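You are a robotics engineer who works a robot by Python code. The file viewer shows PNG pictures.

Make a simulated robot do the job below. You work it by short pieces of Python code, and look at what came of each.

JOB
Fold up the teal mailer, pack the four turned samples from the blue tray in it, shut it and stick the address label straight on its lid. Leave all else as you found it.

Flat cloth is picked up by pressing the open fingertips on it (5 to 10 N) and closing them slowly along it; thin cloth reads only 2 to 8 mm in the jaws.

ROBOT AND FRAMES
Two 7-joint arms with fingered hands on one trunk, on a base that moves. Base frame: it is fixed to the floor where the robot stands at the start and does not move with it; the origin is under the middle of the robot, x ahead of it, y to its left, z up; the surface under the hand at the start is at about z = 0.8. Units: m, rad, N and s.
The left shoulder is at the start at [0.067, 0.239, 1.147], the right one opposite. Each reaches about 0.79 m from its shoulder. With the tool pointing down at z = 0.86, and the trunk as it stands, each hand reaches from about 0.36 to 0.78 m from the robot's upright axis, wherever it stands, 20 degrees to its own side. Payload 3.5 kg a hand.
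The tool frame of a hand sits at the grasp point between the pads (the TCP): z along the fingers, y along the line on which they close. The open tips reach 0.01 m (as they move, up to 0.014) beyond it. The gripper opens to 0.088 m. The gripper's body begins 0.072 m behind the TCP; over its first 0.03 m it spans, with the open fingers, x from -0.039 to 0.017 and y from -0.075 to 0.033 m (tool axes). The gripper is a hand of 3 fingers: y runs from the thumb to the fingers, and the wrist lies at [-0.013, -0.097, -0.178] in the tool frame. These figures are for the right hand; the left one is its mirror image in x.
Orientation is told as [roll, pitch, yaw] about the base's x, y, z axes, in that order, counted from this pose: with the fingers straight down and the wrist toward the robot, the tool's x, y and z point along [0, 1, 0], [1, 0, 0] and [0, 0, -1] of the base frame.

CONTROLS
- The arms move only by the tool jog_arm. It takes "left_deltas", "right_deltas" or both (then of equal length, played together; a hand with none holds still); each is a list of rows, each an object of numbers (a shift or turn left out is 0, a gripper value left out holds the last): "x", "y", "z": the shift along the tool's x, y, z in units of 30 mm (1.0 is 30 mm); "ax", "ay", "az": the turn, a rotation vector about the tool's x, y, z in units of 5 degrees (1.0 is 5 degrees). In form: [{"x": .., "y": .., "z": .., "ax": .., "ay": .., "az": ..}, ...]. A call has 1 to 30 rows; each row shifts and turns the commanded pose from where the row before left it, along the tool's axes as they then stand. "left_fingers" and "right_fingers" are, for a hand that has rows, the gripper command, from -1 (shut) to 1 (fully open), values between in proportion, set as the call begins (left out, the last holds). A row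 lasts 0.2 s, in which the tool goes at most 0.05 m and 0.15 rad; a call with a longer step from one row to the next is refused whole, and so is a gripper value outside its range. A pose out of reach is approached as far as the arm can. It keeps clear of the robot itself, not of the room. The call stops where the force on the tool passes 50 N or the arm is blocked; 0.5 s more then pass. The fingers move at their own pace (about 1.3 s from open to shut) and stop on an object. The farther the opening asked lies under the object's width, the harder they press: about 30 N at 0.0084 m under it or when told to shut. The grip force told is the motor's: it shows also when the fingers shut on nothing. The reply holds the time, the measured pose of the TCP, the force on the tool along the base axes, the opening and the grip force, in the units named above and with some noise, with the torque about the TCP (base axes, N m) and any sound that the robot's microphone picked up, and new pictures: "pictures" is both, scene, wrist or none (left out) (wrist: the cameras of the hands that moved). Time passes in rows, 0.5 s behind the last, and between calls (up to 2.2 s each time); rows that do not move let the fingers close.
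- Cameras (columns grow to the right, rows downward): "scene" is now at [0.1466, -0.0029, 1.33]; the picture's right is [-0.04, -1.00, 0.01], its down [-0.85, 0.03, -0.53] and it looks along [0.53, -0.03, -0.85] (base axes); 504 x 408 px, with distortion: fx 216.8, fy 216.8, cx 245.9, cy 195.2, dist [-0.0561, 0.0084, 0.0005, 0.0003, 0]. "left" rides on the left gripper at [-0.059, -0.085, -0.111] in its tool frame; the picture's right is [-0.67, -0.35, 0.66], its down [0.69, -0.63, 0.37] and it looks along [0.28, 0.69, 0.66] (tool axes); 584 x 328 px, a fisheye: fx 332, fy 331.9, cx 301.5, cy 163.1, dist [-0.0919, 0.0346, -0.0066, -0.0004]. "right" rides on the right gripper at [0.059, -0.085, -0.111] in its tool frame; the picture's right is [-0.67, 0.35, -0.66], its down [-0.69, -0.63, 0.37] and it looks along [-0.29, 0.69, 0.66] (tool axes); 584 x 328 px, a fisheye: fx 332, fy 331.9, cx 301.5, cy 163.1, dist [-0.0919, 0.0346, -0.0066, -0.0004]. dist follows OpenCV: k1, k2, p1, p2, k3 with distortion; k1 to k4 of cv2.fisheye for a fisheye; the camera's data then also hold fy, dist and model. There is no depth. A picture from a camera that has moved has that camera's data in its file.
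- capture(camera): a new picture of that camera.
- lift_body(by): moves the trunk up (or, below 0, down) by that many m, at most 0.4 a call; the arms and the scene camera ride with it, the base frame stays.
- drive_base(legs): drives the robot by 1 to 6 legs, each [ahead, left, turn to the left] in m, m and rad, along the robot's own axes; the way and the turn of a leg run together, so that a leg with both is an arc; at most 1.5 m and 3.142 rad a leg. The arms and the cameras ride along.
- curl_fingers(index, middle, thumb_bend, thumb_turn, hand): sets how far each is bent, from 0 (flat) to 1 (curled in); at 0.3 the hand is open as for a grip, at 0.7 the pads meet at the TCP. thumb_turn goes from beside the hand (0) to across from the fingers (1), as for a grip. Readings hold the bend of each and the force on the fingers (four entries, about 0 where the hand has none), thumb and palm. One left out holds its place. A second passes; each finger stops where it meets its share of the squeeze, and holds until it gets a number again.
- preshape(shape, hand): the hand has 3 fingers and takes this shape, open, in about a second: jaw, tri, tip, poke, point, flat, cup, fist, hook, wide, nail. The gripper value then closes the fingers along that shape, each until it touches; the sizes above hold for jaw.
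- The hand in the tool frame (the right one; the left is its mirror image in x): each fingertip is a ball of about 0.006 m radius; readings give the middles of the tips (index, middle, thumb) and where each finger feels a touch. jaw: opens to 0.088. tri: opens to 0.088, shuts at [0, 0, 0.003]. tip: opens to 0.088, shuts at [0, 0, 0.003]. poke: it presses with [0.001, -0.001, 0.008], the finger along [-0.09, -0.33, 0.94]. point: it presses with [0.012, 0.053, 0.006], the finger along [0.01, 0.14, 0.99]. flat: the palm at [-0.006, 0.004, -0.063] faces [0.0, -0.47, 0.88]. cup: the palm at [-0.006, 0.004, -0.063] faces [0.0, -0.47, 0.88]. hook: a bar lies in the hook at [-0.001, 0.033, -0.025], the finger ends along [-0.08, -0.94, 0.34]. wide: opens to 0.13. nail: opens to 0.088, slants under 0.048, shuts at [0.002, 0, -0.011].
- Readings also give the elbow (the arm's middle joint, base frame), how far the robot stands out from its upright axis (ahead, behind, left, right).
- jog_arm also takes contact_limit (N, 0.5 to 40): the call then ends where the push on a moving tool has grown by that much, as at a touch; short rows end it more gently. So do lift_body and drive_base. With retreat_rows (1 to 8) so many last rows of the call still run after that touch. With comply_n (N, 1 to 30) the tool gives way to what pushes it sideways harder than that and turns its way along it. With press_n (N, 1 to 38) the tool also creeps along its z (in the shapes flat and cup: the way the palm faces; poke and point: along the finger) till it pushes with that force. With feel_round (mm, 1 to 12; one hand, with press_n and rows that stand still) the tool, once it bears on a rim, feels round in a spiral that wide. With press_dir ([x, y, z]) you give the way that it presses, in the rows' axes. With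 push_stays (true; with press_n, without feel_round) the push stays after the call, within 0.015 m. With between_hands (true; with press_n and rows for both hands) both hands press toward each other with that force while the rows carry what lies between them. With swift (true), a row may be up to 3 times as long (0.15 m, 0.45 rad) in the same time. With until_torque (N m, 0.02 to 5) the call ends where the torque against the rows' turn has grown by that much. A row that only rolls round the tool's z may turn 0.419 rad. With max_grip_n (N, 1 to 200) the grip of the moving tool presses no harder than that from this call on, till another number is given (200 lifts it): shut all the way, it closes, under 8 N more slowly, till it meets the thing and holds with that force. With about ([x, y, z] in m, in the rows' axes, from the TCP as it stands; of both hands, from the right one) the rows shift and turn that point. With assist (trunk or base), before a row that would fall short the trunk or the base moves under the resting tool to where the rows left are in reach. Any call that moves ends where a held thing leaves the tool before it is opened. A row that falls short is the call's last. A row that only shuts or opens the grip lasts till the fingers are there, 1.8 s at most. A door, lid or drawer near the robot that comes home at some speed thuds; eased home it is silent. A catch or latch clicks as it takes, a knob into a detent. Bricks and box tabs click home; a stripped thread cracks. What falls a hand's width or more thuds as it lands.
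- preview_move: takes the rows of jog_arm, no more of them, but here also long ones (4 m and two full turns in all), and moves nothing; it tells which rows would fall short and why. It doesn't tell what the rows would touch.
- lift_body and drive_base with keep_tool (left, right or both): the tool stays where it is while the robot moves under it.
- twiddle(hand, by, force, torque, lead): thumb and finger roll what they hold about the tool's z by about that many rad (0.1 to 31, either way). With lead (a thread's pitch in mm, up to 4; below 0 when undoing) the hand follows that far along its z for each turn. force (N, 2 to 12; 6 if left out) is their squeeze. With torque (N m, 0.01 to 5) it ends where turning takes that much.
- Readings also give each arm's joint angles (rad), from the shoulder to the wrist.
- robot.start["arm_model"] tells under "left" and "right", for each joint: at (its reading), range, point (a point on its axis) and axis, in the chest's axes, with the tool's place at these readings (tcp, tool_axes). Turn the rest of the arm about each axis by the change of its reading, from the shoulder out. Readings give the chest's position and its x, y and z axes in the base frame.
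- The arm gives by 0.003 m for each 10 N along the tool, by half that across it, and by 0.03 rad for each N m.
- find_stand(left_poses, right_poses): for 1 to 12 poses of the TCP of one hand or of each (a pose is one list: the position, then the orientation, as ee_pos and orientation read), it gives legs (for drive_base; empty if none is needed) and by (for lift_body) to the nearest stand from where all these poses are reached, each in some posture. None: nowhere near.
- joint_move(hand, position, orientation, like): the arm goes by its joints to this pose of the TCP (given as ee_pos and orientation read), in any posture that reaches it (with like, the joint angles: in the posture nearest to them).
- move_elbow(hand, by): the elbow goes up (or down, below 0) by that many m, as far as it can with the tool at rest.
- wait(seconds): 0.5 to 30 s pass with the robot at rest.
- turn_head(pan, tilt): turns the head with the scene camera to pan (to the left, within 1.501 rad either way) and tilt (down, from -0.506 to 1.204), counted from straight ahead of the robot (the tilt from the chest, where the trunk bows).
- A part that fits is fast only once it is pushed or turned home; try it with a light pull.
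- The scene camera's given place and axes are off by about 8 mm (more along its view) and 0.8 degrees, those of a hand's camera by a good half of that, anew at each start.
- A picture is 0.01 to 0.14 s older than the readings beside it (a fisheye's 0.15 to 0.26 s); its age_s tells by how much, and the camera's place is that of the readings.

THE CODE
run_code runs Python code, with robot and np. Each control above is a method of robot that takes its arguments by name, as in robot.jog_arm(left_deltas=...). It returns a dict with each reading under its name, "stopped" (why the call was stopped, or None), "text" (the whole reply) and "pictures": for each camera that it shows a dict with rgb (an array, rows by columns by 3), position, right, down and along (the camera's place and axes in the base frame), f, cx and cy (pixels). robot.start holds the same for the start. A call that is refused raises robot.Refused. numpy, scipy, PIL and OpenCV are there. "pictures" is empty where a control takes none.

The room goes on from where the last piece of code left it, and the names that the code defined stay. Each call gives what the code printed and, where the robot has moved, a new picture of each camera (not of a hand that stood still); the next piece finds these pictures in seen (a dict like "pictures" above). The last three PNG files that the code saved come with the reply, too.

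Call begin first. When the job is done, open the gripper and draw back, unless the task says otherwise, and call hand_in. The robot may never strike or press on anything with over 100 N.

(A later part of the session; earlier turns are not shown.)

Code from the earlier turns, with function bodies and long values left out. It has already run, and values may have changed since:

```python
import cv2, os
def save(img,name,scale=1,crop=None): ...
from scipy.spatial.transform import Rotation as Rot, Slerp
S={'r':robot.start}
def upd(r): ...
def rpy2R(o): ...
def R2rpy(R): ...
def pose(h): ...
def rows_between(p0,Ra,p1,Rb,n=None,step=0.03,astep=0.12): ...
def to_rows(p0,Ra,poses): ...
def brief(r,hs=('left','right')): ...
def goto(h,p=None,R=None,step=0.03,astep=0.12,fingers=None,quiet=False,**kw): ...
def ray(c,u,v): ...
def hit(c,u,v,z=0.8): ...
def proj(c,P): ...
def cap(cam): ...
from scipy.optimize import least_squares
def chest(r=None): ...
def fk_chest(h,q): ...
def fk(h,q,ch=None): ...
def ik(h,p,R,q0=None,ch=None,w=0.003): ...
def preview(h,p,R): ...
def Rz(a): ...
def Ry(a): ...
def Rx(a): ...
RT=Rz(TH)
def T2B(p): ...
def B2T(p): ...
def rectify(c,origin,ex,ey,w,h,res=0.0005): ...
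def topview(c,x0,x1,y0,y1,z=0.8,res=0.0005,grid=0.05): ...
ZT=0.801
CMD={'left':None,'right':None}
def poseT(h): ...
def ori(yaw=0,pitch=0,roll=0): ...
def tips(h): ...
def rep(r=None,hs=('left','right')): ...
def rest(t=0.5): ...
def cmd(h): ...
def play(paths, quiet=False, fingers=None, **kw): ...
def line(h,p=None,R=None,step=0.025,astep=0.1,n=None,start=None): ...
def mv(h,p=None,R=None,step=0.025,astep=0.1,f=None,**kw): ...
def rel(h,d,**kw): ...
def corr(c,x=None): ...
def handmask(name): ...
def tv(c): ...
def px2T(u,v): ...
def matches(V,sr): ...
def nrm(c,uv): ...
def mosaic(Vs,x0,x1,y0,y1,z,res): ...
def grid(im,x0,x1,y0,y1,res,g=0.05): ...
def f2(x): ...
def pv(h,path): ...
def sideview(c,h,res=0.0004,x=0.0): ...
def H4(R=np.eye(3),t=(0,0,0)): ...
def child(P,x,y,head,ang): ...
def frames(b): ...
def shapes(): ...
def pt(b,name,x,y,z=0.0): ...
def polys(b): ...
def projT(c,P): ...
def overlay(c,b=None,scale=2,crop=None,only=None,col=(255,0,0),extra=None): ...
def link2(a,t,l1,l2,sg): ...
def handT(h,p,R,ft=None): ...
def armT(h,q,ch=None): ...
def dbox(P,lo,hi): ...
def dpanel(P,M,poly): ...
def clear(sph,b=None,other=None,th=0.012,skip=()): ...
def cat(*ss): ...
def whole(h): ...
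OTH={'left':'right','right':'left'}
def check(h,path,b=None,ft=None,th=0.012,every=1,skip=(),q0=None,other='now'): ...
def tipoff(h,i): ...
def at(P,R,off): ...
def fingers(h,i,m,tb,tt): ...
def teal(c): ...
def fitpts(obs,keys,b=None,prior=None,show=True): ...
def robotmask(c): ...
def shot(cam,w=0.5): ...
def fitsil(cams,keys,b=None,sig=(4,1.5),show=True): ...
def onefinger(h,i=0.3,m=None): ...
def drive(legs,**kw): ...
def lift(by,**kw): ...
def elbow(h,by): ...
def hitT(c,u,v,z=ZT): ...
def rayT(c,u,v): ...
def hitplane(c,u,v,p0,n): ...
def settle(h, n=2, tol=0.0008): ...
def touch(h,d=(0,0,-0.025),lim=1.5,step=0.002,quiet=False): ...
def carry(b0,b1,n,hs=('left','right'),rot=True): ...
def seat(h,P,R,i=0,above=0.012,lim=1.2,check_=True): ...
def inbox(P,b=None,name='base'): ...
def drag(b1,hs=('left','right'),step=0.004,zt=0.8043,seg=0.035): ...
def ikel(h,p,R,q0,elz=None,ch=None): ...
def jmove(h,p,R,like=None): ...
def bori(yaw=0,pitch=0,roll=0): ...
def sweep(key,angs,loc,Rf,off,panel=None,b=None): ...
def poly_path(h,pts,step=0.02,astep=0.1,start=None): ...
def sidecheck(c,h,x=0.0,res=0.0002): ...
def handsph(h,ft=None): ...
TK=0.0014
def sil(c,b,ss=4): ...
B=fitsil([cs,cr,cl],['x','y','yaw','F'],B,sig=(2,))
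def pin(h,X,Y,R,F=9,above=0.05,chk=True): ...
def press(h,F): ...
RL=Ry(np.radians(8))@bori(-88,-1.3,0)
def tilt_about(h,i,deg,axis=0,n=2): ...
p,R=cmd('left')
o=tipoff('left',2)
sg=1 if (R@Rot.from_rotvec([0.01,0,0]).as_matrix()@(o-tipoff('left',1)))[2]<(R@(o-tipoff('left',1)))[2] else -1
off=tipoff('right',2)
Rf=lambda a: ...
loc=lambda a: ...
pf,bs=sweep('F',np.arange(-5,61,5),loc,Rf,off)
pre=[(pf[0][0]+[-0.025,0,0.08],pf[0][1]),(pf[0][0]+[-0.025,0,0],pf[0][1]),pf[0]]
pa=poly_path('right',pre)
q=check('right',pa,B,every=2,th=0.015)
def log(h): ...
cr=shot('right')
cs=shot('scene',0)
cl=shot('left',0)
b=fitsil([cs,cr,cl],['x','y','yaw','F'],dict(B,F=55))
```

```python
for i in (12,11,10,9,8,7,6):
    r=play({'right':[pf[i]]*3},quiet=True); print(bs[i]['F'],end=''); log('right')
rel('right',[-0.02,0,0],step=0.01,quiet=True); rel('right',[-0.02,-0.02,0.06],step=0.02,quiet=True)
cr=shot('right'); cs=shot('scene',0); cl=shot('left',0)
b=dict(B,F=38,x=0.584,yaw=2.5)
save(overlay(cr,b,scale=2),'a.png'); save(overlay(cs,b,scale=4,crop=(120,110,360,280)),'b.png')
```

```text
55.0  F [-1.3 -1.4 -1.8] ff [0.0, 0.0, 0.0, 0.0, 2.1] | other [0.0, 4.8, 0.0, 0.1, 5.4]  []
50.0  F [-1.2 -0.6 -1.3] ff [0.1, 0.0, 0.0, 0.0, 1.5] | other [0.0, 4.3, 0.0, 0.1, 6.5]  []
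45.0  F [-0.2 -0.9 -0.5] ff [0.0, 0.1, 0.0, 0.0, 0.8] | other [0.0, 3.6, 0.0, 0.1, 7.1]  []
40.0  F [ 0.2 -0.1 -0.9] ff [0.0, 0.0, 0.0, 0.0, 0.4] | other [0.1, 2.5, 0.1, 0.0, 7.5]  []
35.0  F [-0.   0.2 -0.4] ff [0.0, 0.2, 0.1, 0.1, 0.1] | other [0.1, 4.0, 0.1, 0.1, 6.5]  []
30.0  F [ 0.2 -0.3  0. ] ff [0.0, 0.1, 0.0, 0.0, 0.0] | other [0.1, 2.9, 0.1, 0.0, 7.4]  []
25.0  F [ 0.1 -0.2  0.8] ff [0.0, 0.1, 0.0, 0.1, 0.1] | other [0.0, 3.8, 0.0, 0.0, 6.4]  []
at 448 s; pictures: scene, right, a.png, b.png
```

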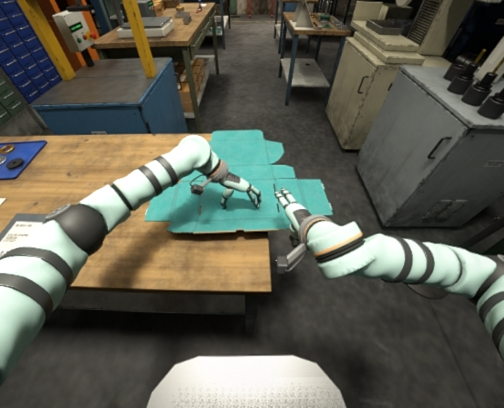

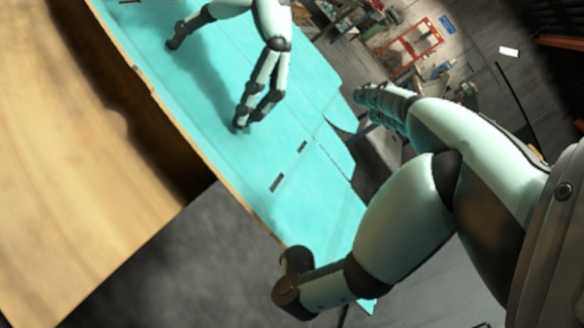

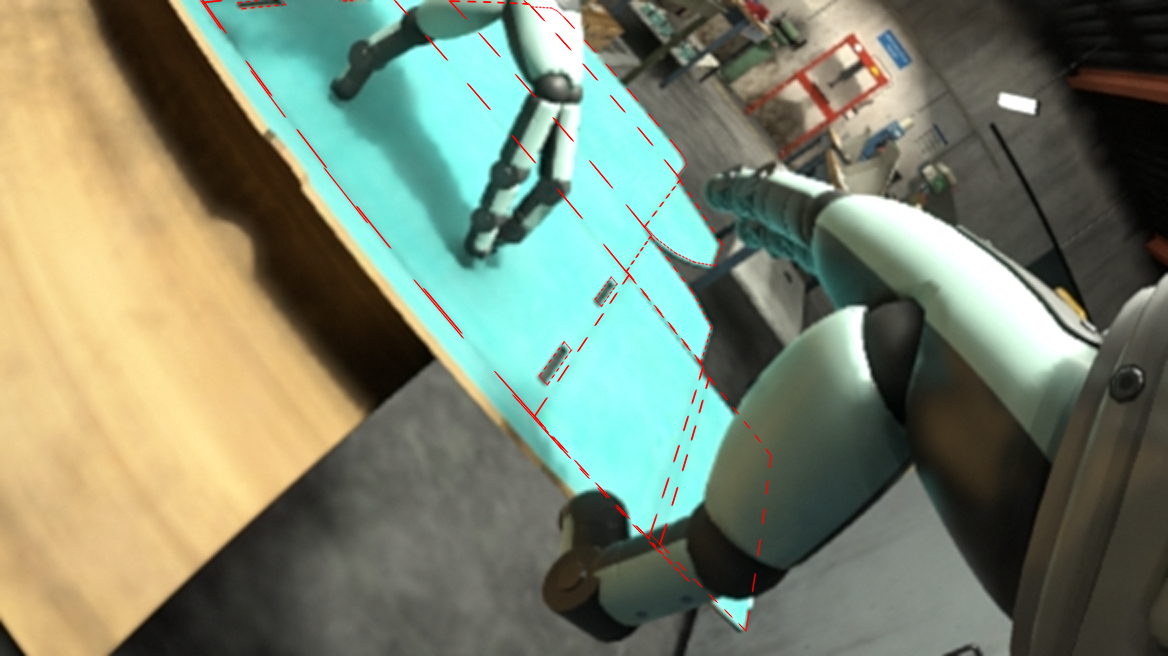

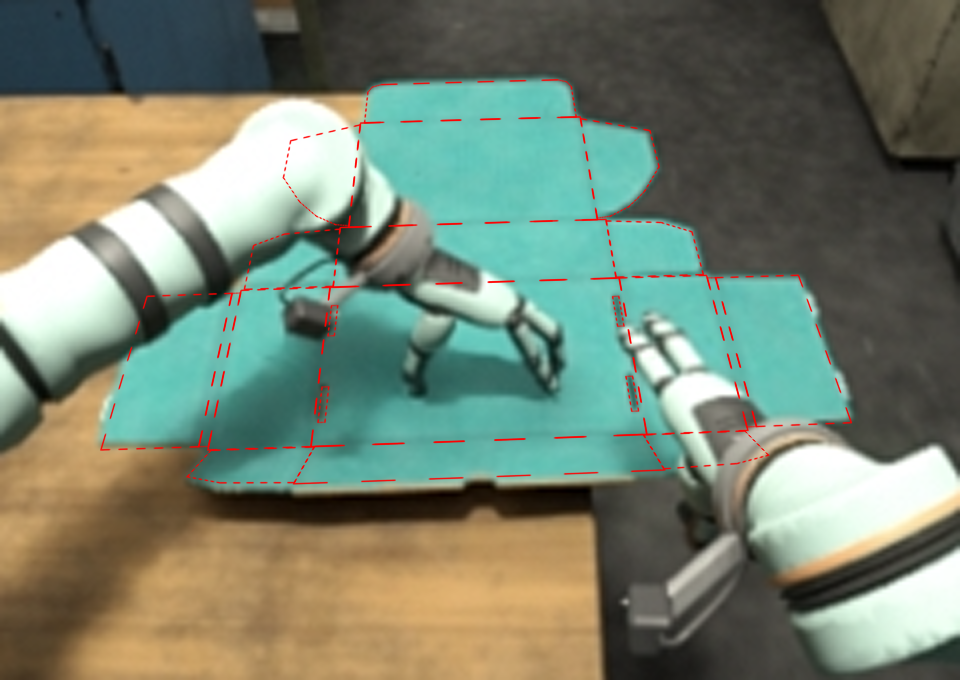

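```python
from scipy.ndimage import map_coordinates
def cutedges():
    sh=shapes(); E=[]
    for k,v in sh.items():
        n=len(v); cen=v.mean(0)
        for i in range(n):
            a,b=v[i],v[(i+1)%n]; hinge=(a[0]==0 and b[0]==0)
            if k=='base' or hinge or k[0]=='T' and k!='Tuck': continue
            endedge=abs(a[0]-b[0])<1e-9
            if k in('K','Lid') : continue
            if k=='F' and not endedge: continue
            if k in('SL','SR') and endedge: continue
            L=np.linalg.norm(b-a); m=max(1,int(L/0.008)); d=(b-a)/L; nn=np.array([d[1],-d[0]])
            if nn@((a+b)/2-cen)<0: nn=-nn
            for t in (np.arange(m)+0.5)/m:
                p=a+(b-a)*t
                if k=='F' and abs(p[1])<0.014: continue
                if k in('IL','IR') and endedge and 0.022<abs(p[1])<0.06: continue
                E.append((k,p,d,nn))
    for sx in (-1,1):
        for sy in (-1,1):
            c=np.array([sx*0.041,sy*0.1135])
            for t in (-0.01,0,0.01):
                for s in (-1,1): E.append(('base',c+[t,s*0.0025],np.array([1.,0]),np.array([0,-s*1.])))
            for s in (-1,1): E.append(('base',c+[s*0.016,0],np.array([0,1.]),np.array([-s*1.,0])))
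    return E
def occluded(P,own,o,b):
    fr=frames(b); occ=np.zeros(len(P),bool); d=P-o
    for k,v in shapes().items():
        M=fr[k]; n=M[:3,2]; t=((M[:3,3]-o)@n)/(d@n+1e-12); X=o+d*t[:,None]
        ins=dpanel(X,M,v)<0.0008
        occ|=ins&(t>0)&((1-t)*np.linalg.norm(d,axis=1)>0.004)&(own!=k)
    return occ
def tealness(c):
    a=cv2.GaussianBlur(c['rgb'].astype(np.float32),(0,0),0.6)+8
    return ((a[...,1]+a[...,2])/2-a[...,0])/(a.sum(2)/3), np.log(a[...,1])
def track(cams,keys,b=None,rng_=(8,4,2.5),show=True,only=None):
    b=dict(b or B); sc=np.array([0.001 if k in 'xyz' else (0.3 if k in('yaw','pitch','roll') else 0.8) for k in keys])
    E=[e for e in cutedges() if only is None or e[0] in only]; names=np.array([e[0] for e in E]); LP=np.array([e[1] for e in E]); LN=np.array([e[3] for e in E]); LD=np.array([e[2] for e in E])
    def world(bb,side,L):
        fr=frames(bb); M=np.array([fr[n] for n in names]); return np.einsum('nij,nj->ni',M[:,:3,:],np.c_[L,side*TK,np.ones(len(L))])
    pre=[(c,corr(c),tealness(c),robotmask(c)) for c in cams]; b00=dict(b)
    for R_ in rng_:
        obs=[]; fr=frames(b); M=np.array([fr[n] for n in names])
        for c,cc,(tl,lu),rm in pre:
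            o=B2T(cc['position']); P0=world(b,np.zeros(len(E)),LP); dv=o-P0; dist=np.linalg.norm(dv,axis=1); cs_=(dv*M[:,:3,2]).sum(1)/dist; side=np.sign(cs_)
            P=world(b,side,LP); uv=proj(cc,P@RT.T); ut=proj(cc,world(b,side,LP+LD*0.001)@RT.T)-uv; un=proj(cc,world(b,side,LP+LN*0.001)@RT.T)-uv
            nn=np.c_[ut[:,1],-ut[:,0]]; nn/=np.linalg.norm(nn,axis=1)[:,None]+1e-9; nn*=np.sign((nn*un).sum(1))[:,None]
            Hh,Ww=tl.shape; ok=(uv[:,0]>3)&(uv[:,0]<Ww-4)&(uv[:,1]>3)&(uv[:,1]<Hh-4)&(abs(cs_)>0.1)&((-dv@RT.T@cc['along'])/dist>0.3)&~occluded(P,names,o,b)
            ok[ok]&=~rm[uv[ok,1].astype(int),uv[ok,0].astype(int)]
            for i in np.where(ok)[0]:
                rr=R_*np.clip(c['f']/dist[i]*0.0008,0.5,2.0); s=np.arange(-rr-1,rr+1.01,0.25); xy=uv[i]+s[:,None]*nn[i]
                a=map_coordinates(tl,xy[:,::-1].T,order=1,mode='nearest'); l=map_coordinates(lu,xy[:,::-1].T,order=1,mode='nearest')
                g=np.maximum(a[:-8]-a[8:],0)+0.3*abs(l[:-8]-l[8:]); g=g*(a[:-8]>0.15); sm=s[4:-4]; j=(g*(1-0.3*(sm/rr)**2)).argmax()
                if g[j]>0.1 and 0<j<len(g)-1: obs.append((cams.index(c) if False else [id(x) for x in cams].index(id(c)),i,side[i],uv[i]+sm[j]*nn[i],nn[i],min(g[j],0.4)/0.4))
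        ci=np.array([o[0] for o in obs]); ii=np.array([o[1] for o in obs]); U=np.array([o[3] for o in obs]); N=np.array([o[4] for o in obs]); W=np.array([o[5] for o in obs]); sd=np.array([o[2] for o in obs])
        x0=np.array([b[k] for k in keys],float)
        def f(x):
            bb=dict(b,**dict(zip(keys,x0+x*sc))); fr=frames(bb); M=np.array([fr[n] for n in names[ii]]); P=np.einsum('nij,nj->ni',M[:,:3,:],np.c_[LP[ii],sd*TK,np.ones(len(ii))])
            e=np.zeros(len(ii))
            for j,(c,cc,_,_) in enumerate(pre):
                m=ci==j
                if m.any(): e[m]=((proj(cc,P[m]@RT.T)-U[m])*N[m]).sum(1)*W[m]/(1.0 if c['name']=='scene' else 1.6)
            return np.r_[e,x*0.05]
        s=least_squares(f,np.zeros(len(keys)),loss='cauchy',f_scale=max(R_/4,0.6),max_nfev=15); b.update({k:float(v) for k,v in zip(keys,x0+s.x*sc)})
    if show:
        e=abs(s.fun[:len(ii)]); print({k:round(b[k],4 if k in 'xyz' else 1) for k in keys},'|',' '.join(f"{n}:{(names[ii]==n).sum()}/{np.median(e[names[ii]==n]):.1f}" for n in np.unique(names[ii])))
    return b
B=track([cs,cr,cl],['x','y','yaw','F'],dict(b,F=32))
B=track([cs,cr,cl],['x','y','yaw','F','FL','FR'],B)
save(overlay(cl,B,scale=2),'a.png')
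```

```text
{'x': 0.5824, 'y': -0.598, 'yaw': 2.4, 'F': 33.1} | DR:41/0.2 F:56/0.2 FL:14/0.4 FR:7/0.4 IL:6/0.4 IR:33/0.5 KR:30/0.2 SL:4/0.1 SR:4/0.1 Tuck:56/0.3 base:28/0.2
{'x': 0.5824, 'y': -0.5978, 'yaw': 2.3, 'F': 33.1, 'FL': 0.2, 'FR': 1.0} | DR:41/0.3 F:56/0.3 FL:14/0.5 FR:8/0.0 IL:6/0.3 IR:33/0.5 KR:30/0.2 SL:4/0.1 SR:4/0.1 Tuck:56/0.3 base:30/0.3
at 448 s; pictures: a.png
```

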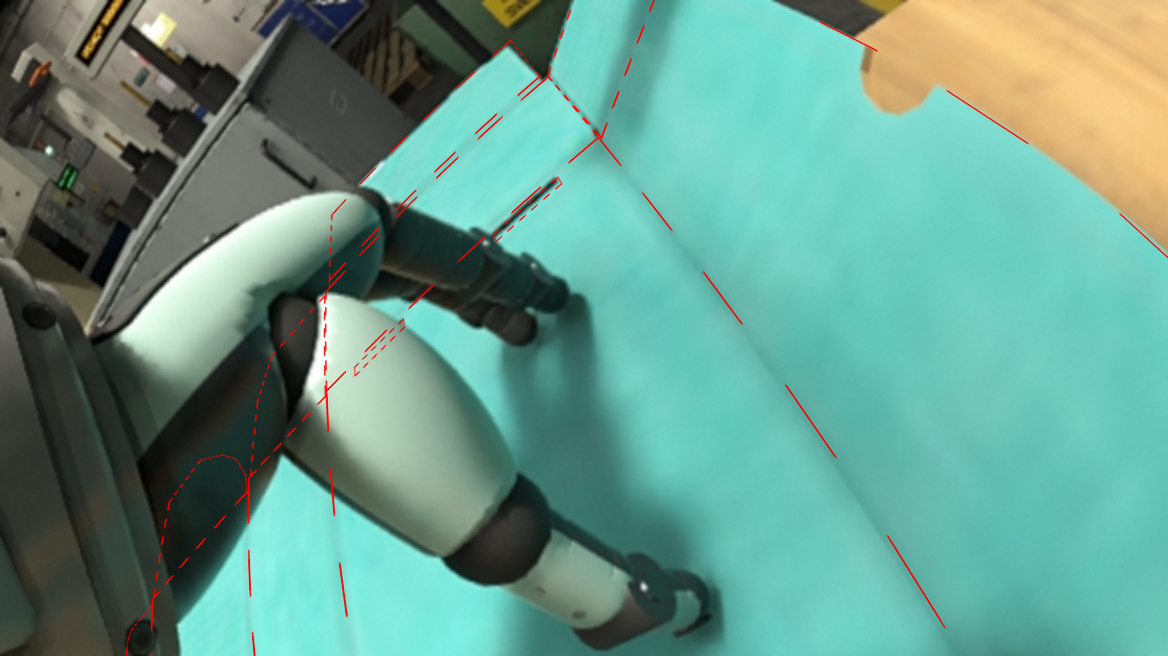

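```python
rel('left',[0,0,0.02],step=0.01,quiet=True)
RL=Ry(np.radians(8))@bori(-88,-2,0)
pin('left',-0.022,-0.01,RL,F=11,above=0.01)
rel('right',[-0.02,0,0.03],quiet=True)
upd(robot.preshape(shape='flat',hand='right')); rest(1.0); print(S['r']['right_fingertips'])
off=tipoff('right',1)
Rf=lambda a: bori(20,np.interp(a,[30,60,110],[-8,0,5]),0)
loc=lambda a:(0.061,0.028,-0.008)
pf,bs=sweep('F',np.arange(25,116,5),loc,Rf,off)
pre=[(pf[0][0]+[-0.03,-0.01,0.05],pf[0][1]),(pf[0][0]+[-0.03,-0.01,0.005],pf[0][1]),pf[0]]
pa=poly_path('right',pre)
q=check('right',pa,B,every=2,th=0.015); check('right',pf,bs,th=0.015,q0=q); print(pv('right',pa))
print(clear(whole('left'),bs[-1]))
```

```text
left ikerr 0.0 q [ 1.27  0.42 -0.92  0.96  2.09 -1.41 -0.5 ] {'base': (8, 'middle2', 1), 'table': (10, 'middle2', 1)}
t=454.0 stop=stopped in row 6 (left hand): the force on the tool changed by as much as was asked; the commanded pose now lies on the row's line, as far along as the tool got
 left: p=[ 0.5615 -0.6086  0.8126] ypr=[-85.5  -1.3  -8. ] F=[-0.5  0.1 -0.8] ff=[0.1, 0.0, 0.1, 0.0, 0.0, 0.0] open=0.0877 g=0.0
t=456.1 stop=None
 left: p=[ 0.5635 -0.6079  0.8111] ypr=[-85.5  -2.1  -7.8] F=[-1.3  1.4  9.3] ff=[0.0, 9.7, 0.0, 0.0, 0.9, 0.0] open=0.0877 g=0.0
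  !left_touch: [-, [0.0129, 0.0513, 0.0093], [0.0005, -0.0515, 0.007]]
[[0.0105, 0.0813, -0.0203], [-0.0096, 0.0894, -0.0162], [0.0341, 0.0471, -0.0388]]
right ikerr 0.001 q [ 0.39  0.43 -0.85  2.3   0.5  -1.77  1.26] {'table': (14, 'middle2', 10), 'F': (9, 'middle2', 10)}
right ikerr 0.0 q [ 0.66  0.2  -0.51  2.06  1.07 -2.29  1.28] {'table': (14, 'middle2', 0), 'F': (-1, 'middle2', 0)}
every row is in reach
{'table': (1, 'thumb2'), 'base': (-1, 'thumb2')}
at 460 s; pictures: scene, right, left
```

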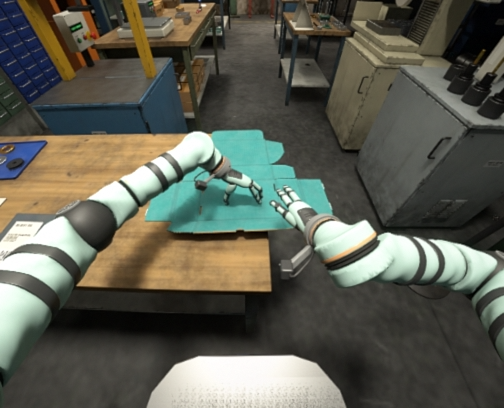

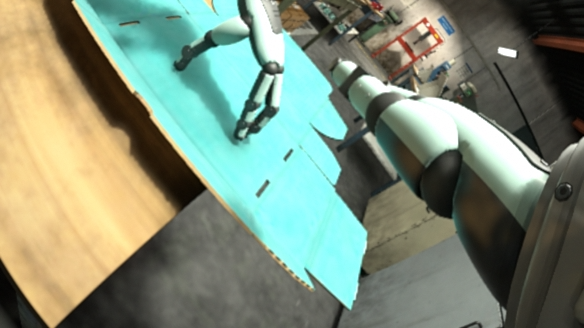

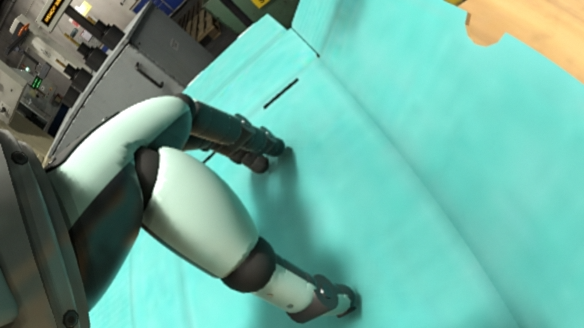

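```python
tilt_about('left',1,-1.0)
play({'right':pa[:-1]+pa[-2:-1]},quiet=True); play({'right':pa[-1:]*2},quiet=True); print(inbox(tips('right')[1],name='F'))
for i in (3,6,9,12,15):
    r=play({'right':pf[i-2:i+1]+[pf[i]]*2},quiet=True); print(bs[i]['F'],end=''); log('right')
    if r['stopped'] or 'short' in r['text']: break
def look(keys,b=None,cams=('scene','right','left'),**kw):
    global C
    C={k:shot(k,0.5 if i==0 else 0) for i,k in enumerate(cams)}
    return track(list(C.values()),keys,b,**kw)
b=look(['x','y','yaw','F'],dict(B,F=95),rng_=(14,8,4,2.5))
save(overlay(C['right'],b,scale=2),'a.png'); save(overlay(C['scene'],b,scale=4,crop=(120,110,360,280)),'b.png')
```

```text
[ 0.0593  0.0285 -0.0164]
40.0  F [-0.8  0.5 -1.2] ff [0.0, 1.3, 0.0, 0.0, 0.0] | other [0.0, 10.4, 0.0, 0.0, 0.7]  []
55.0  F [-1.4 -0.4 -3.7] ff [0.1, 3.9, 0.0, 0.0, 0.0] | other [0.0, 11.0, 0.1, 0.1, 1.2]  []
70.0  F [-2.9 -0.2 -3.7] ff [0.0, 4.1, 0.1, 0.1, 0.0] | other [0.0, 8.2, 0.1, 0.0, 3.3]  []
85.0  F [-3.  -0.6 -2.9] ff [0.0, 4.5, 0.0, 0.1, 0.0] | other [0.0, 9.0, 0.1, 0.0, 3.4]  []
100.0  F [-3.9  0.9 -2.3] ff [0.0, 3.6, 0.0, 0.0, 0.0] | other [0.1, 8.3, 0.1, 0.0, 4.6]  []
{'x': 0.5842, 'y': -0.598, 'yaw': 1.8, 'F': 100.2} | DR:24/0.2 F:25/0.2 FL:24/0.2 FR:20/0.2 IL:6/0.2 IR:33/0.3 KR:15/0.5 SL:9/0.2 SR:9/0.3 Tuck:31/0.5 base:7/0.6
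at 475 s; pictures: scene, right, a.png, b.png
```

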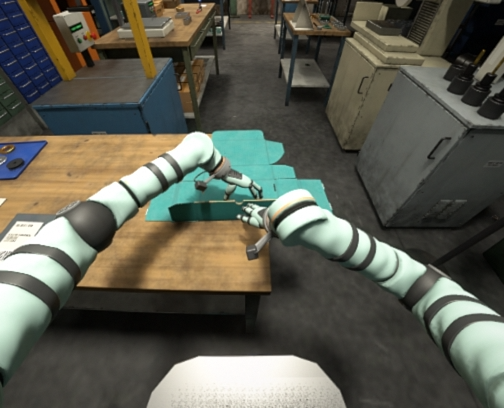

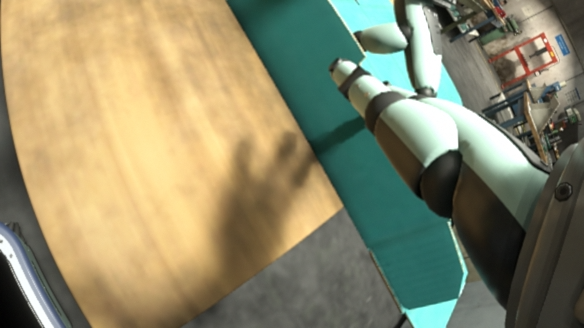

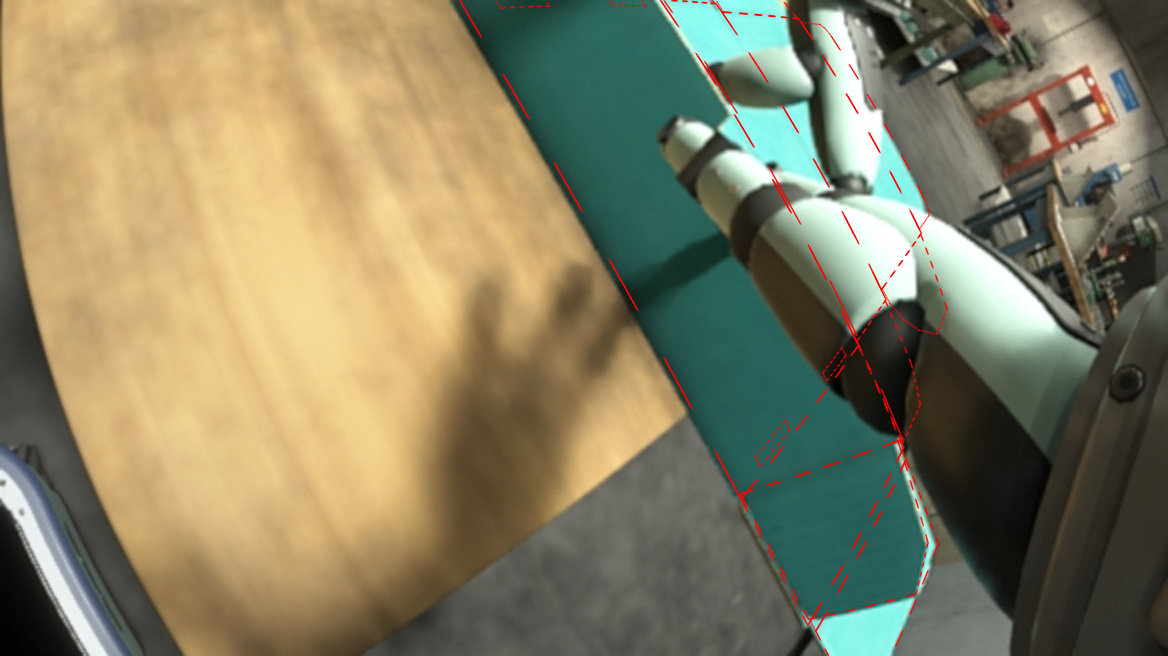

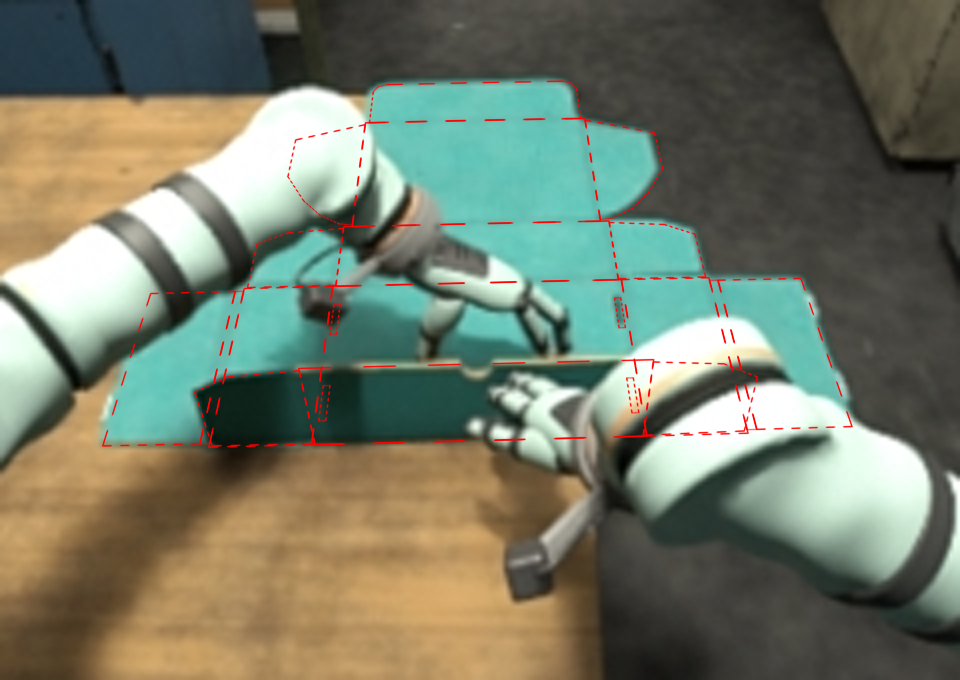

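```python
r=play({'right':pf[16:18]+[pf[17]]*3},quiet=True); log('right')
b=look(['x','y','yaw','F'],dict(b,F=110),cams=('scene','right'))
r=play({'right':pf[16:10:-1]},quiet=True); rel('right',[-0.02,0,0.0],quiet=True)
b=look(['x','y','yaw','F'],dict(b,F=88),rng_=(14,8,4,2.5))
rest(8)
b=look(['x','y','yaw','F'],b)
save(overlay(C['scene'],b,scale=4,crop=(120,110,360,280)),'b.png')
```

```text
F [-3.6  1.3  0.7] ff [0.0, 3.8, 0.0, 0.0, 0.0] | other [0.0, 7.2, 0.0, 0.0, 5.2]  []
{'x': 0.5844, 'y': -0.5976, 'yaw': 1.7, 'F': 107.0} | DR:24/0.2 F:8/0.4 FL:24/0.2 FR:20/0.3 IL:6/0.1 IR:11/0.2 KR:12/0.6 SL:9/0.2 SR:9/0.5 Tuck:35/0.3
{'x': 0.5858, 'y': -0.5989, 'yaw': 1.9, 'F': 77.7} | DL:2/0.4 DR:24/0.2 F:34/0.8 FL:24/0.3 FR:28/0.3 IL:7/0.0 IR:45/0.3 KR:15/0.3 SL:9/0.0 SR:10/0.4 Tuck:31/0.3 base:16/0.6
{'x': 0.5858, 'y': -0.5991, 'yaw': 1.9, 'F': 77.5} | DL:1/0.4 DR:24/0.3 F:33/0.8 FL:24/0.2 FR:28/0.3 IL:7/0.2 IR:43/0.2 KR:15/0.2 SL:9/0.2 SR:11/0.6 Tuck:31/0.2 base:12/0.3
at 493 s; pictures: scene, right, b.png
```

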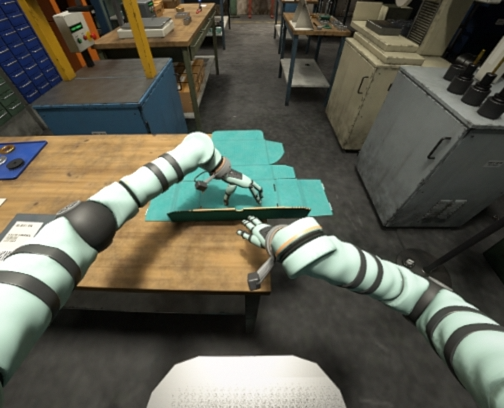

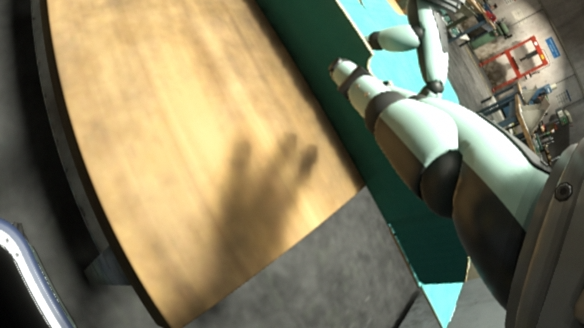

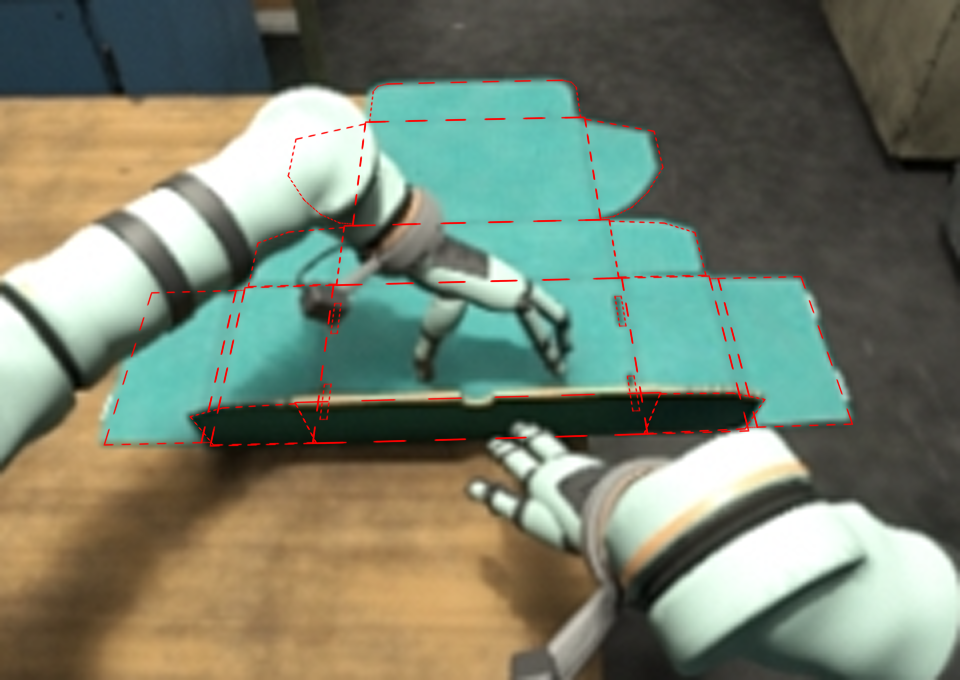

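```python
B=dict(b)
print(clear(whole('left'),dict(B,F=122)))
off=np.array([-0.0096,0.0894,-0.0162])
Rf=lambda a: bori(20,np.interp(a,[30,60,110,125],[-8,0,5,15]),0)
pf,bs=sweep('F',list(np.arange(70,121,5))+[122],loc,Rf,off)
check('right',pf,bs,th=0.015)
play({'right':line('right',*pf[0])+pf[1:]+pf[-1:]*3},quiet=True); log('right')
b=look(['x','y','yaw','F'],dict(b,F=120))
r=play({'right':pf[-2:0:-1]},quiet=True); rel('right',[-0.02,0,0.0],quiet=True)
b=look(['x','y','yaw','F'],dict(b,F=88),rng_=(14,8,4,2.5))
save(overlay(C['scene'],b,scale=4,crop=(120,110,360,280)),'b.png')
```

```text
{'table': (3, 'thumb2'), 'base': (1, 'thumb2'), 'F': (5, 'thumb1')}
right ikerr 0.0 q [ 0.95  0.46 -0.73  1.95  1.42 -2.19  1.56] {'F': (1, 'middle2', 0)}
  F [-4.  -0.4  0.1] ff [0.1, 4.7, 0.1, 0.1, 0.1] | other [0.1, 7.7, 0.0, 0.1, 5.6]  []
{'x': 0.5832, 'y': -0.5986, 'yaw': 1.5, 'F': 124.3} | DR:11/0.3 F:18/0.2 FL:20/0.2 FR:23/0.4 IL:7/0.2 IR:10/0.2 SL:9/0.3 SR:9/0.4 Tuck:47/0.3
{'x': 0.5848, 'y': -0.5978, 'yaw': 1.7, 'F': 88.8} | DR:24/0.1 F:20/0.3 FL:24/0.2 FR:28/0.2 IL:7/0.0 IR:45/0.5 KR:15/0.5 SL:9/0.3 SR:11/0.5 Tuck:32/0.5 base:8/0.5
at 504 s; pictures: scene, right, b.png
```

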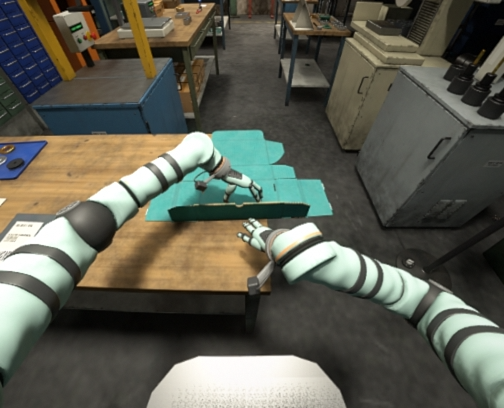

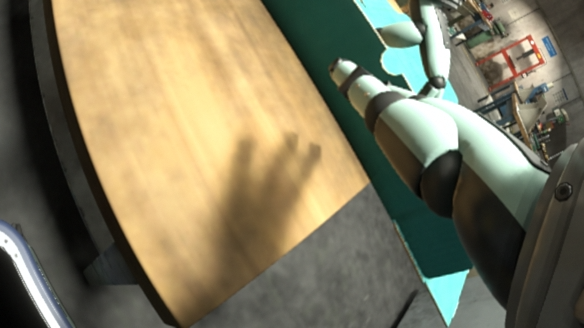

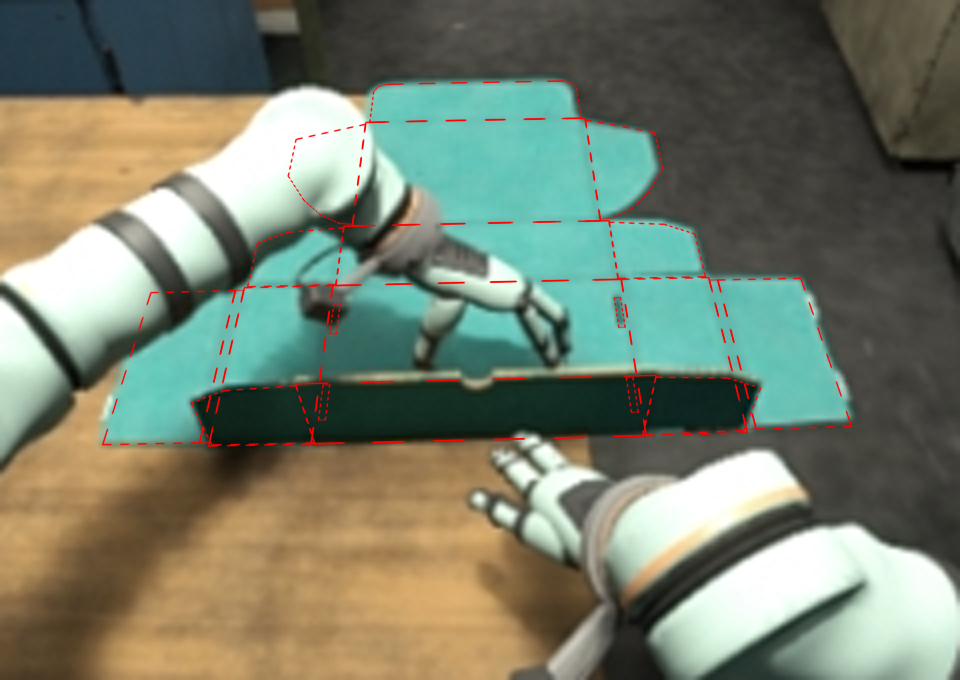

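```python
B=dict(b)
rel('left',[0,0,0.13],quiet=True); rel('right',[-0.01,-0.05,0.14],quiet=True)
mv('left',[0.47,-0.50,1.0],ori(-30,0,0),quiet=True); mv('right',[0.42,-0.85,1.0],ori(30,0,0),quiet=True)
drive([[0,-0.33,0],[0.14,0.0,0.0],[0,0,np.radians(30)]]); rest(); rep()
upd(robot.turn_head(pan=0.12,tilt=0.75))
B=look(['x','y','yaw','F'],B,cams=('scene','left'))
save(overlay(C['scene'],B,scale=3),'a.png')
```

```text
base [ 0.1381 -0.9494] 30.4 None
t=518.8 stop=None
 left: p=[ 0.4887 -0.6059  0.9999] ypr=[-0.1  0.1  0.1] F=[ 0.3 -0.3  0.6] ff=[0.1, 0.1, 0.0, 0.0, 0.0, 0.0] open=0.0856 g=0.1
 right: p=[ 0.6209 -0.9327  0.9988] ypr=[59.4  0.6 -0.1] F=[ 0.4 -0.5  0.2] ff=[0.0, 0.1, 0.1, 0.0, 0.0, 0.0] open=0.0 g=0.1
{'x': 0.5846, 'y': -0.5985, 'yaw': 2.1, 'F': 89.8} | DL:33/0.3 DR:46/0.2 F:37/0.3 FL:13/0.5 FR:48/0.2 IL:8/0.2 IR:52/0.3 KL:12/0.2 KR:38/0.2 SL:10/0.2 SR:26/0.5 Tuck:69/0.3 base:33/0.2
at 520 s; pictures: scene, right, left, a.png
```

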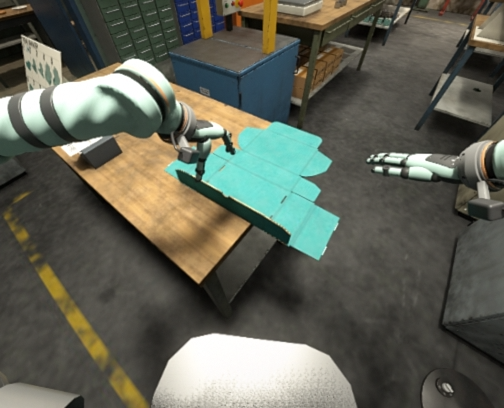

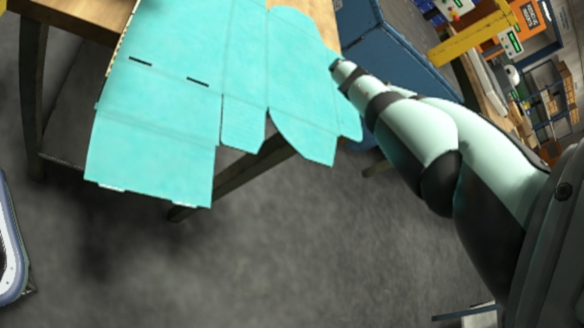

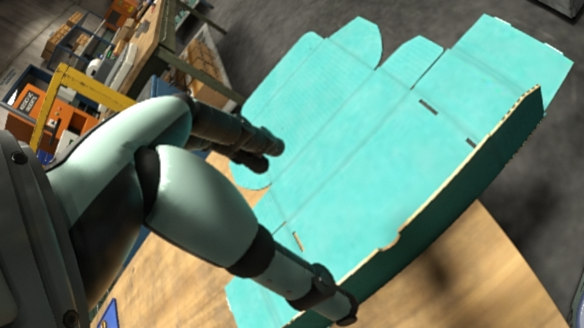

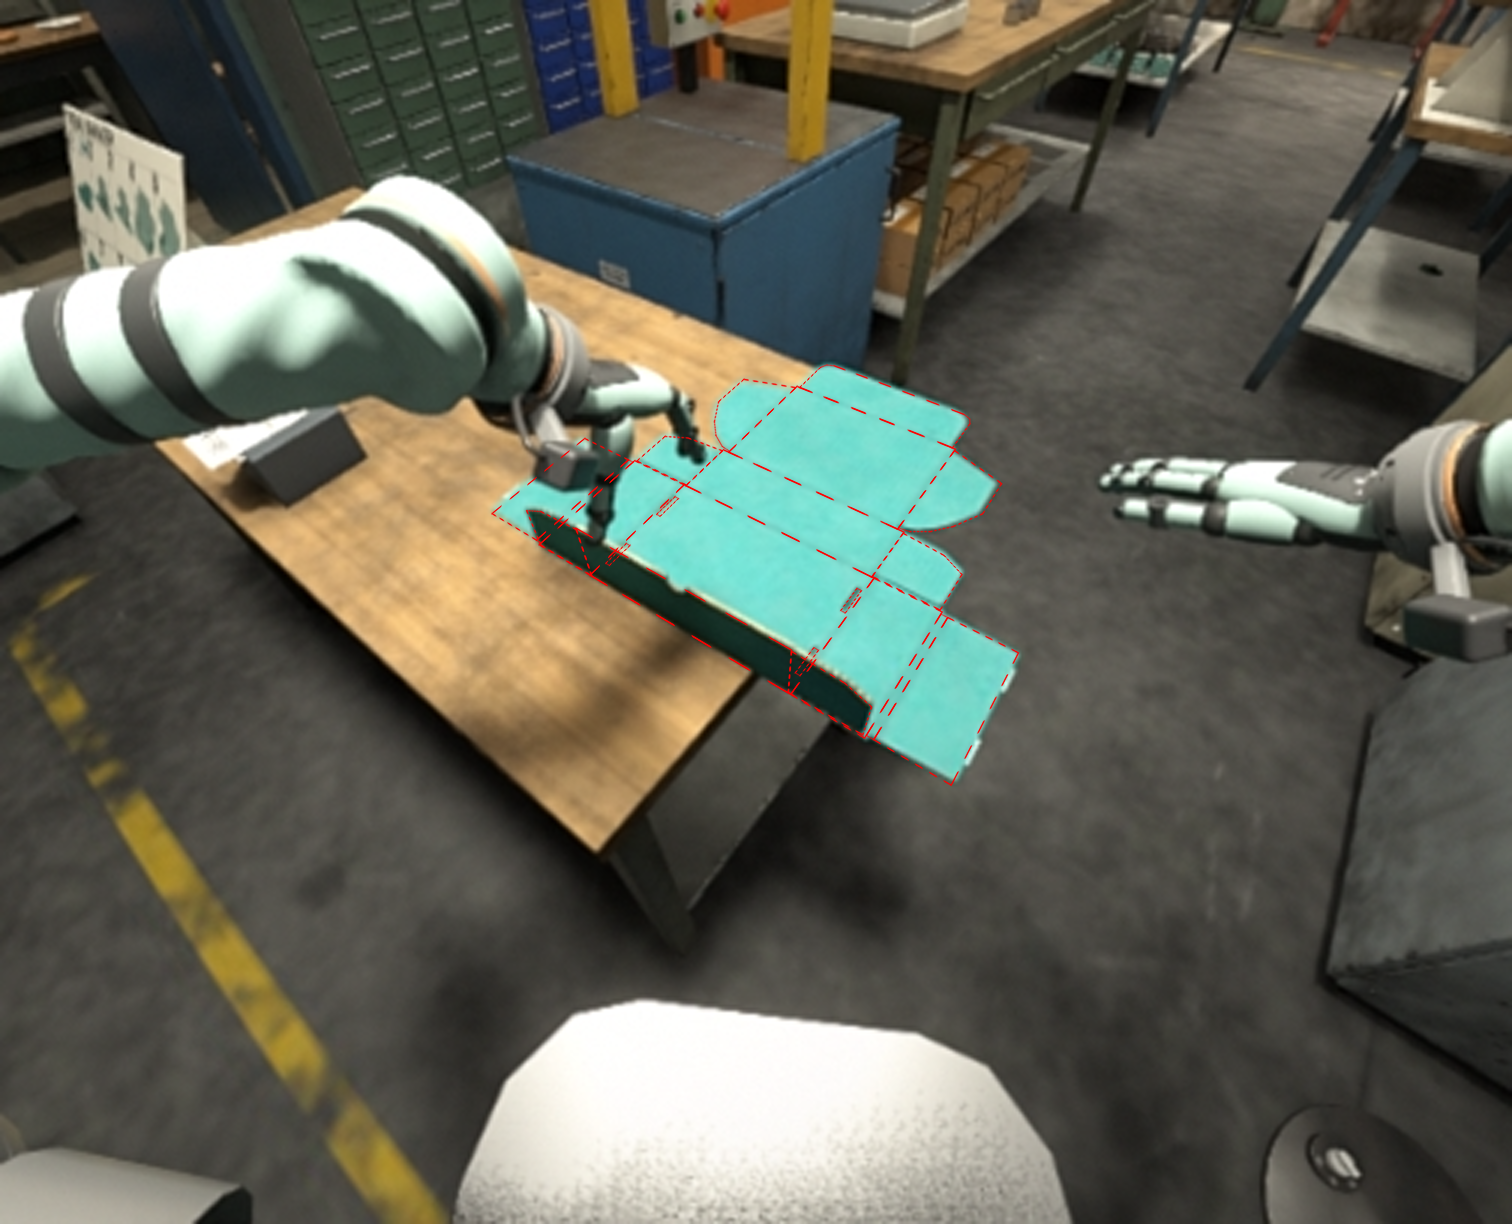

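```python
A_=np.array([0,0.83,0.56]); A_/=np.linalg.norm(A_); M_=np.array([0,-A_[2],A_[1]])
def handR(d,m):
    d=np.array(d,float); d/=np.linalg.norm(d); m=np.array(m,float); m=m-d*(m@d); m/=np.linalg.norm(m)
    return np.stack([d,m,np.cross(d,m)],1)@np.stack([A_,M_,np.cross(A_,M_)],1).T
off=tipoff('right',1); print(off)
def RK(a,beta,mode,gam=0):
    M=frames(dict(B,K=a))['K'][:3,:3]; s,w,n=M.T
    d=np.cos(np.radians(beta))*w+np.sin(np.radians(beta))*n+np.tan(np.radians(gam))*s
    return handR(d,n if mode=='pad' else ([0,0,-1] if mode=='down' else -n))
for mode,beta,gam in (('down',20,10),('pad',18,10),('down',35,0)):
    print(mode)
    q=None
    for a in (-3,20,45,70,95,122):
        bb=dict(B,K=a); P=at(pt(bb,'Lid',0.025,-0.094,-0.008),RK(a,beta,mode,gam),off)
        print(a,end=' '); q=check('right',[P],bb,th=0.012,q0=q,other=None)
```

```text
[-0.0089  0.0897 -0.0159]
down
-3 right ikerr 0.0017 q [ 0.95  0.41 -1.23  0.44  0.18  1.07  0.35] {'table': (-1, 'middle2', 0), 'K': (7, 'index2', 0), 'KR': (7, 'index2', 0), 'Lid': (1, 'middle2', 0), 'DR': (4, 'middle2', 0)}
20 right ikerr 0.0038 q [ 1.05  0.35 -1.35  0.21  0.06  1.37  0.42] {'K': (0, 'index2', 0), 'KR': (2, 'index2', 0), 'Lid': (-2, 'index2', 0), 'DR': (-1, 'index2', 0)}
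45 right ikerr 0.0 q [ 1.12  0.45 -1.43  0.32 -0.04  1.48  0.48] {'K': (2, 'index2', 0), 'KR': (-7, 'thumb2', 0), 'Lid': (-5, 'index2', 0), 'DR': (-7, 'index2', 0)}
70 right ikerr 0.0001 q [ 1.18  0.68 -1.49  0.75 -0.05  1.29  0.59] {'K': (10, 'index2', 0), 'KR': (-6, 'thumb2', 0), 'Lid': (-1, 'index2', 0), 'DR': (-7, 'index2', 0)}
95 right ikerr 0.0001 q [ 1.26  0.84 -1.57  1.08 -0.07  1.08  0.71] {'KR': (11, 'thumb2', 0), 'Lid': (0, 'index2', 0), 'DR': (-7, 'index2', 0)}
122 right ikerr 0.0001 q [ 1.37  0.96 -1.68  1.39 -0.07  0.79  0.88] {'Lid': (-2, 'index2', 0), 'DR': (-6, 'index2', 0)}
pad
-3 right ikerr 0.0232 q [ 0.9   0.1   0.73  0.2   2.56 -1.82  1.34] {'table': (-1, 'middle2', 0), 'Lid': (1, 'middle2', 0), 'DR': (3, 'index2', 0)}
20 right ikerr 0.03 q [ 0.96  0.15  0.8   0.19  2.47 -2.04  1.18] {'Lid': (1, 'middle2', 0), 'DR': (3, 'index2', 0)}
45 right ikerr 0.0255 q [ 1.04  0.19  0.84  0.19  2.37 -2.28  1.  ] {'Lid': (1, 'middle2', 0), 'DR': (3, 'index2', 0)}
70 right ikerr 0.008 q [ 1.11  0.22  0.81  0.2   2.3  -2.47  0.77] {'Lid': (1, 'middle2', 0), 'DR': (3, 'index2', 0)}
95 right ikerr 0.0001 q [ 0.94  0.06  0.64  0.8   2.39 -2.61  0.83] {'Lid': (1, 'middle2', 0), 'DR': (3, 'index2', 0)}
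122 right ikerr 0.0 q [ 0.81 -0.09  0.6   1.23  2.26 -2.73  0.7 ] {'Lid': (1, 'middle2', 0), 'DR': (3, 'index2', 0)}
down
-3 right ikerr 0.0532 q [ 0.99  0.29 -1.38  0.2   0.26  1.39  0.24] {'table': (-1, 'middle2', 0), 'K': (9, 'index2', 0), 'Lid': (1, 'middle2', 0), 'DR': (7, 'middle2', 0)}
20 right ikerr 0.06 q [ 1.08  0.35 -1.52  0.2   0.12  1.56  0.37] {'K': (3, 'index2', 0), 'KR': (8, 'index2', 0), 'Lid': (1, 'index2', 0), 'DR': (1, 'index2', 0)}
45 right ikerr 0.0509 q [ 1.19  0.41 -1.64  0.2  -0.08  1.72  0.45] {'K': (5, 'index2', 0), 'KR': (4, 'thumb2', 0), 'Lid': (-5, 'index2', 0), 'DR': (-5, 'index2', 0)}
70 right ikerr 0.025 q [ 1.31  0.43 -1.75  0.2  -0.28  1.85  0.49] {'K': (12, 'index2', 0), 'KR': (6, 'thumb2', 0), 'Lid': (-3, 'index2', 0), 'DR': (-5, 'index2', 0)}
95 right ikerr 0.0002 q [ 1.47  0.68 -1.83  0.72 -0.29  1.5   0.69] {'Lid': (-2, 'index2', 0), 'DR': (-6, 'index2', 0)}
122 right ikerr 0.0001 q [ 1.68  0.89 -1.98  1.33 -0.22  0.89  1.05] {'Lid': (-4, 'index2', 0), 'DR': (-6, 'index2', 0)}
at 520 s; pictures: none, as the robot has not moved
```

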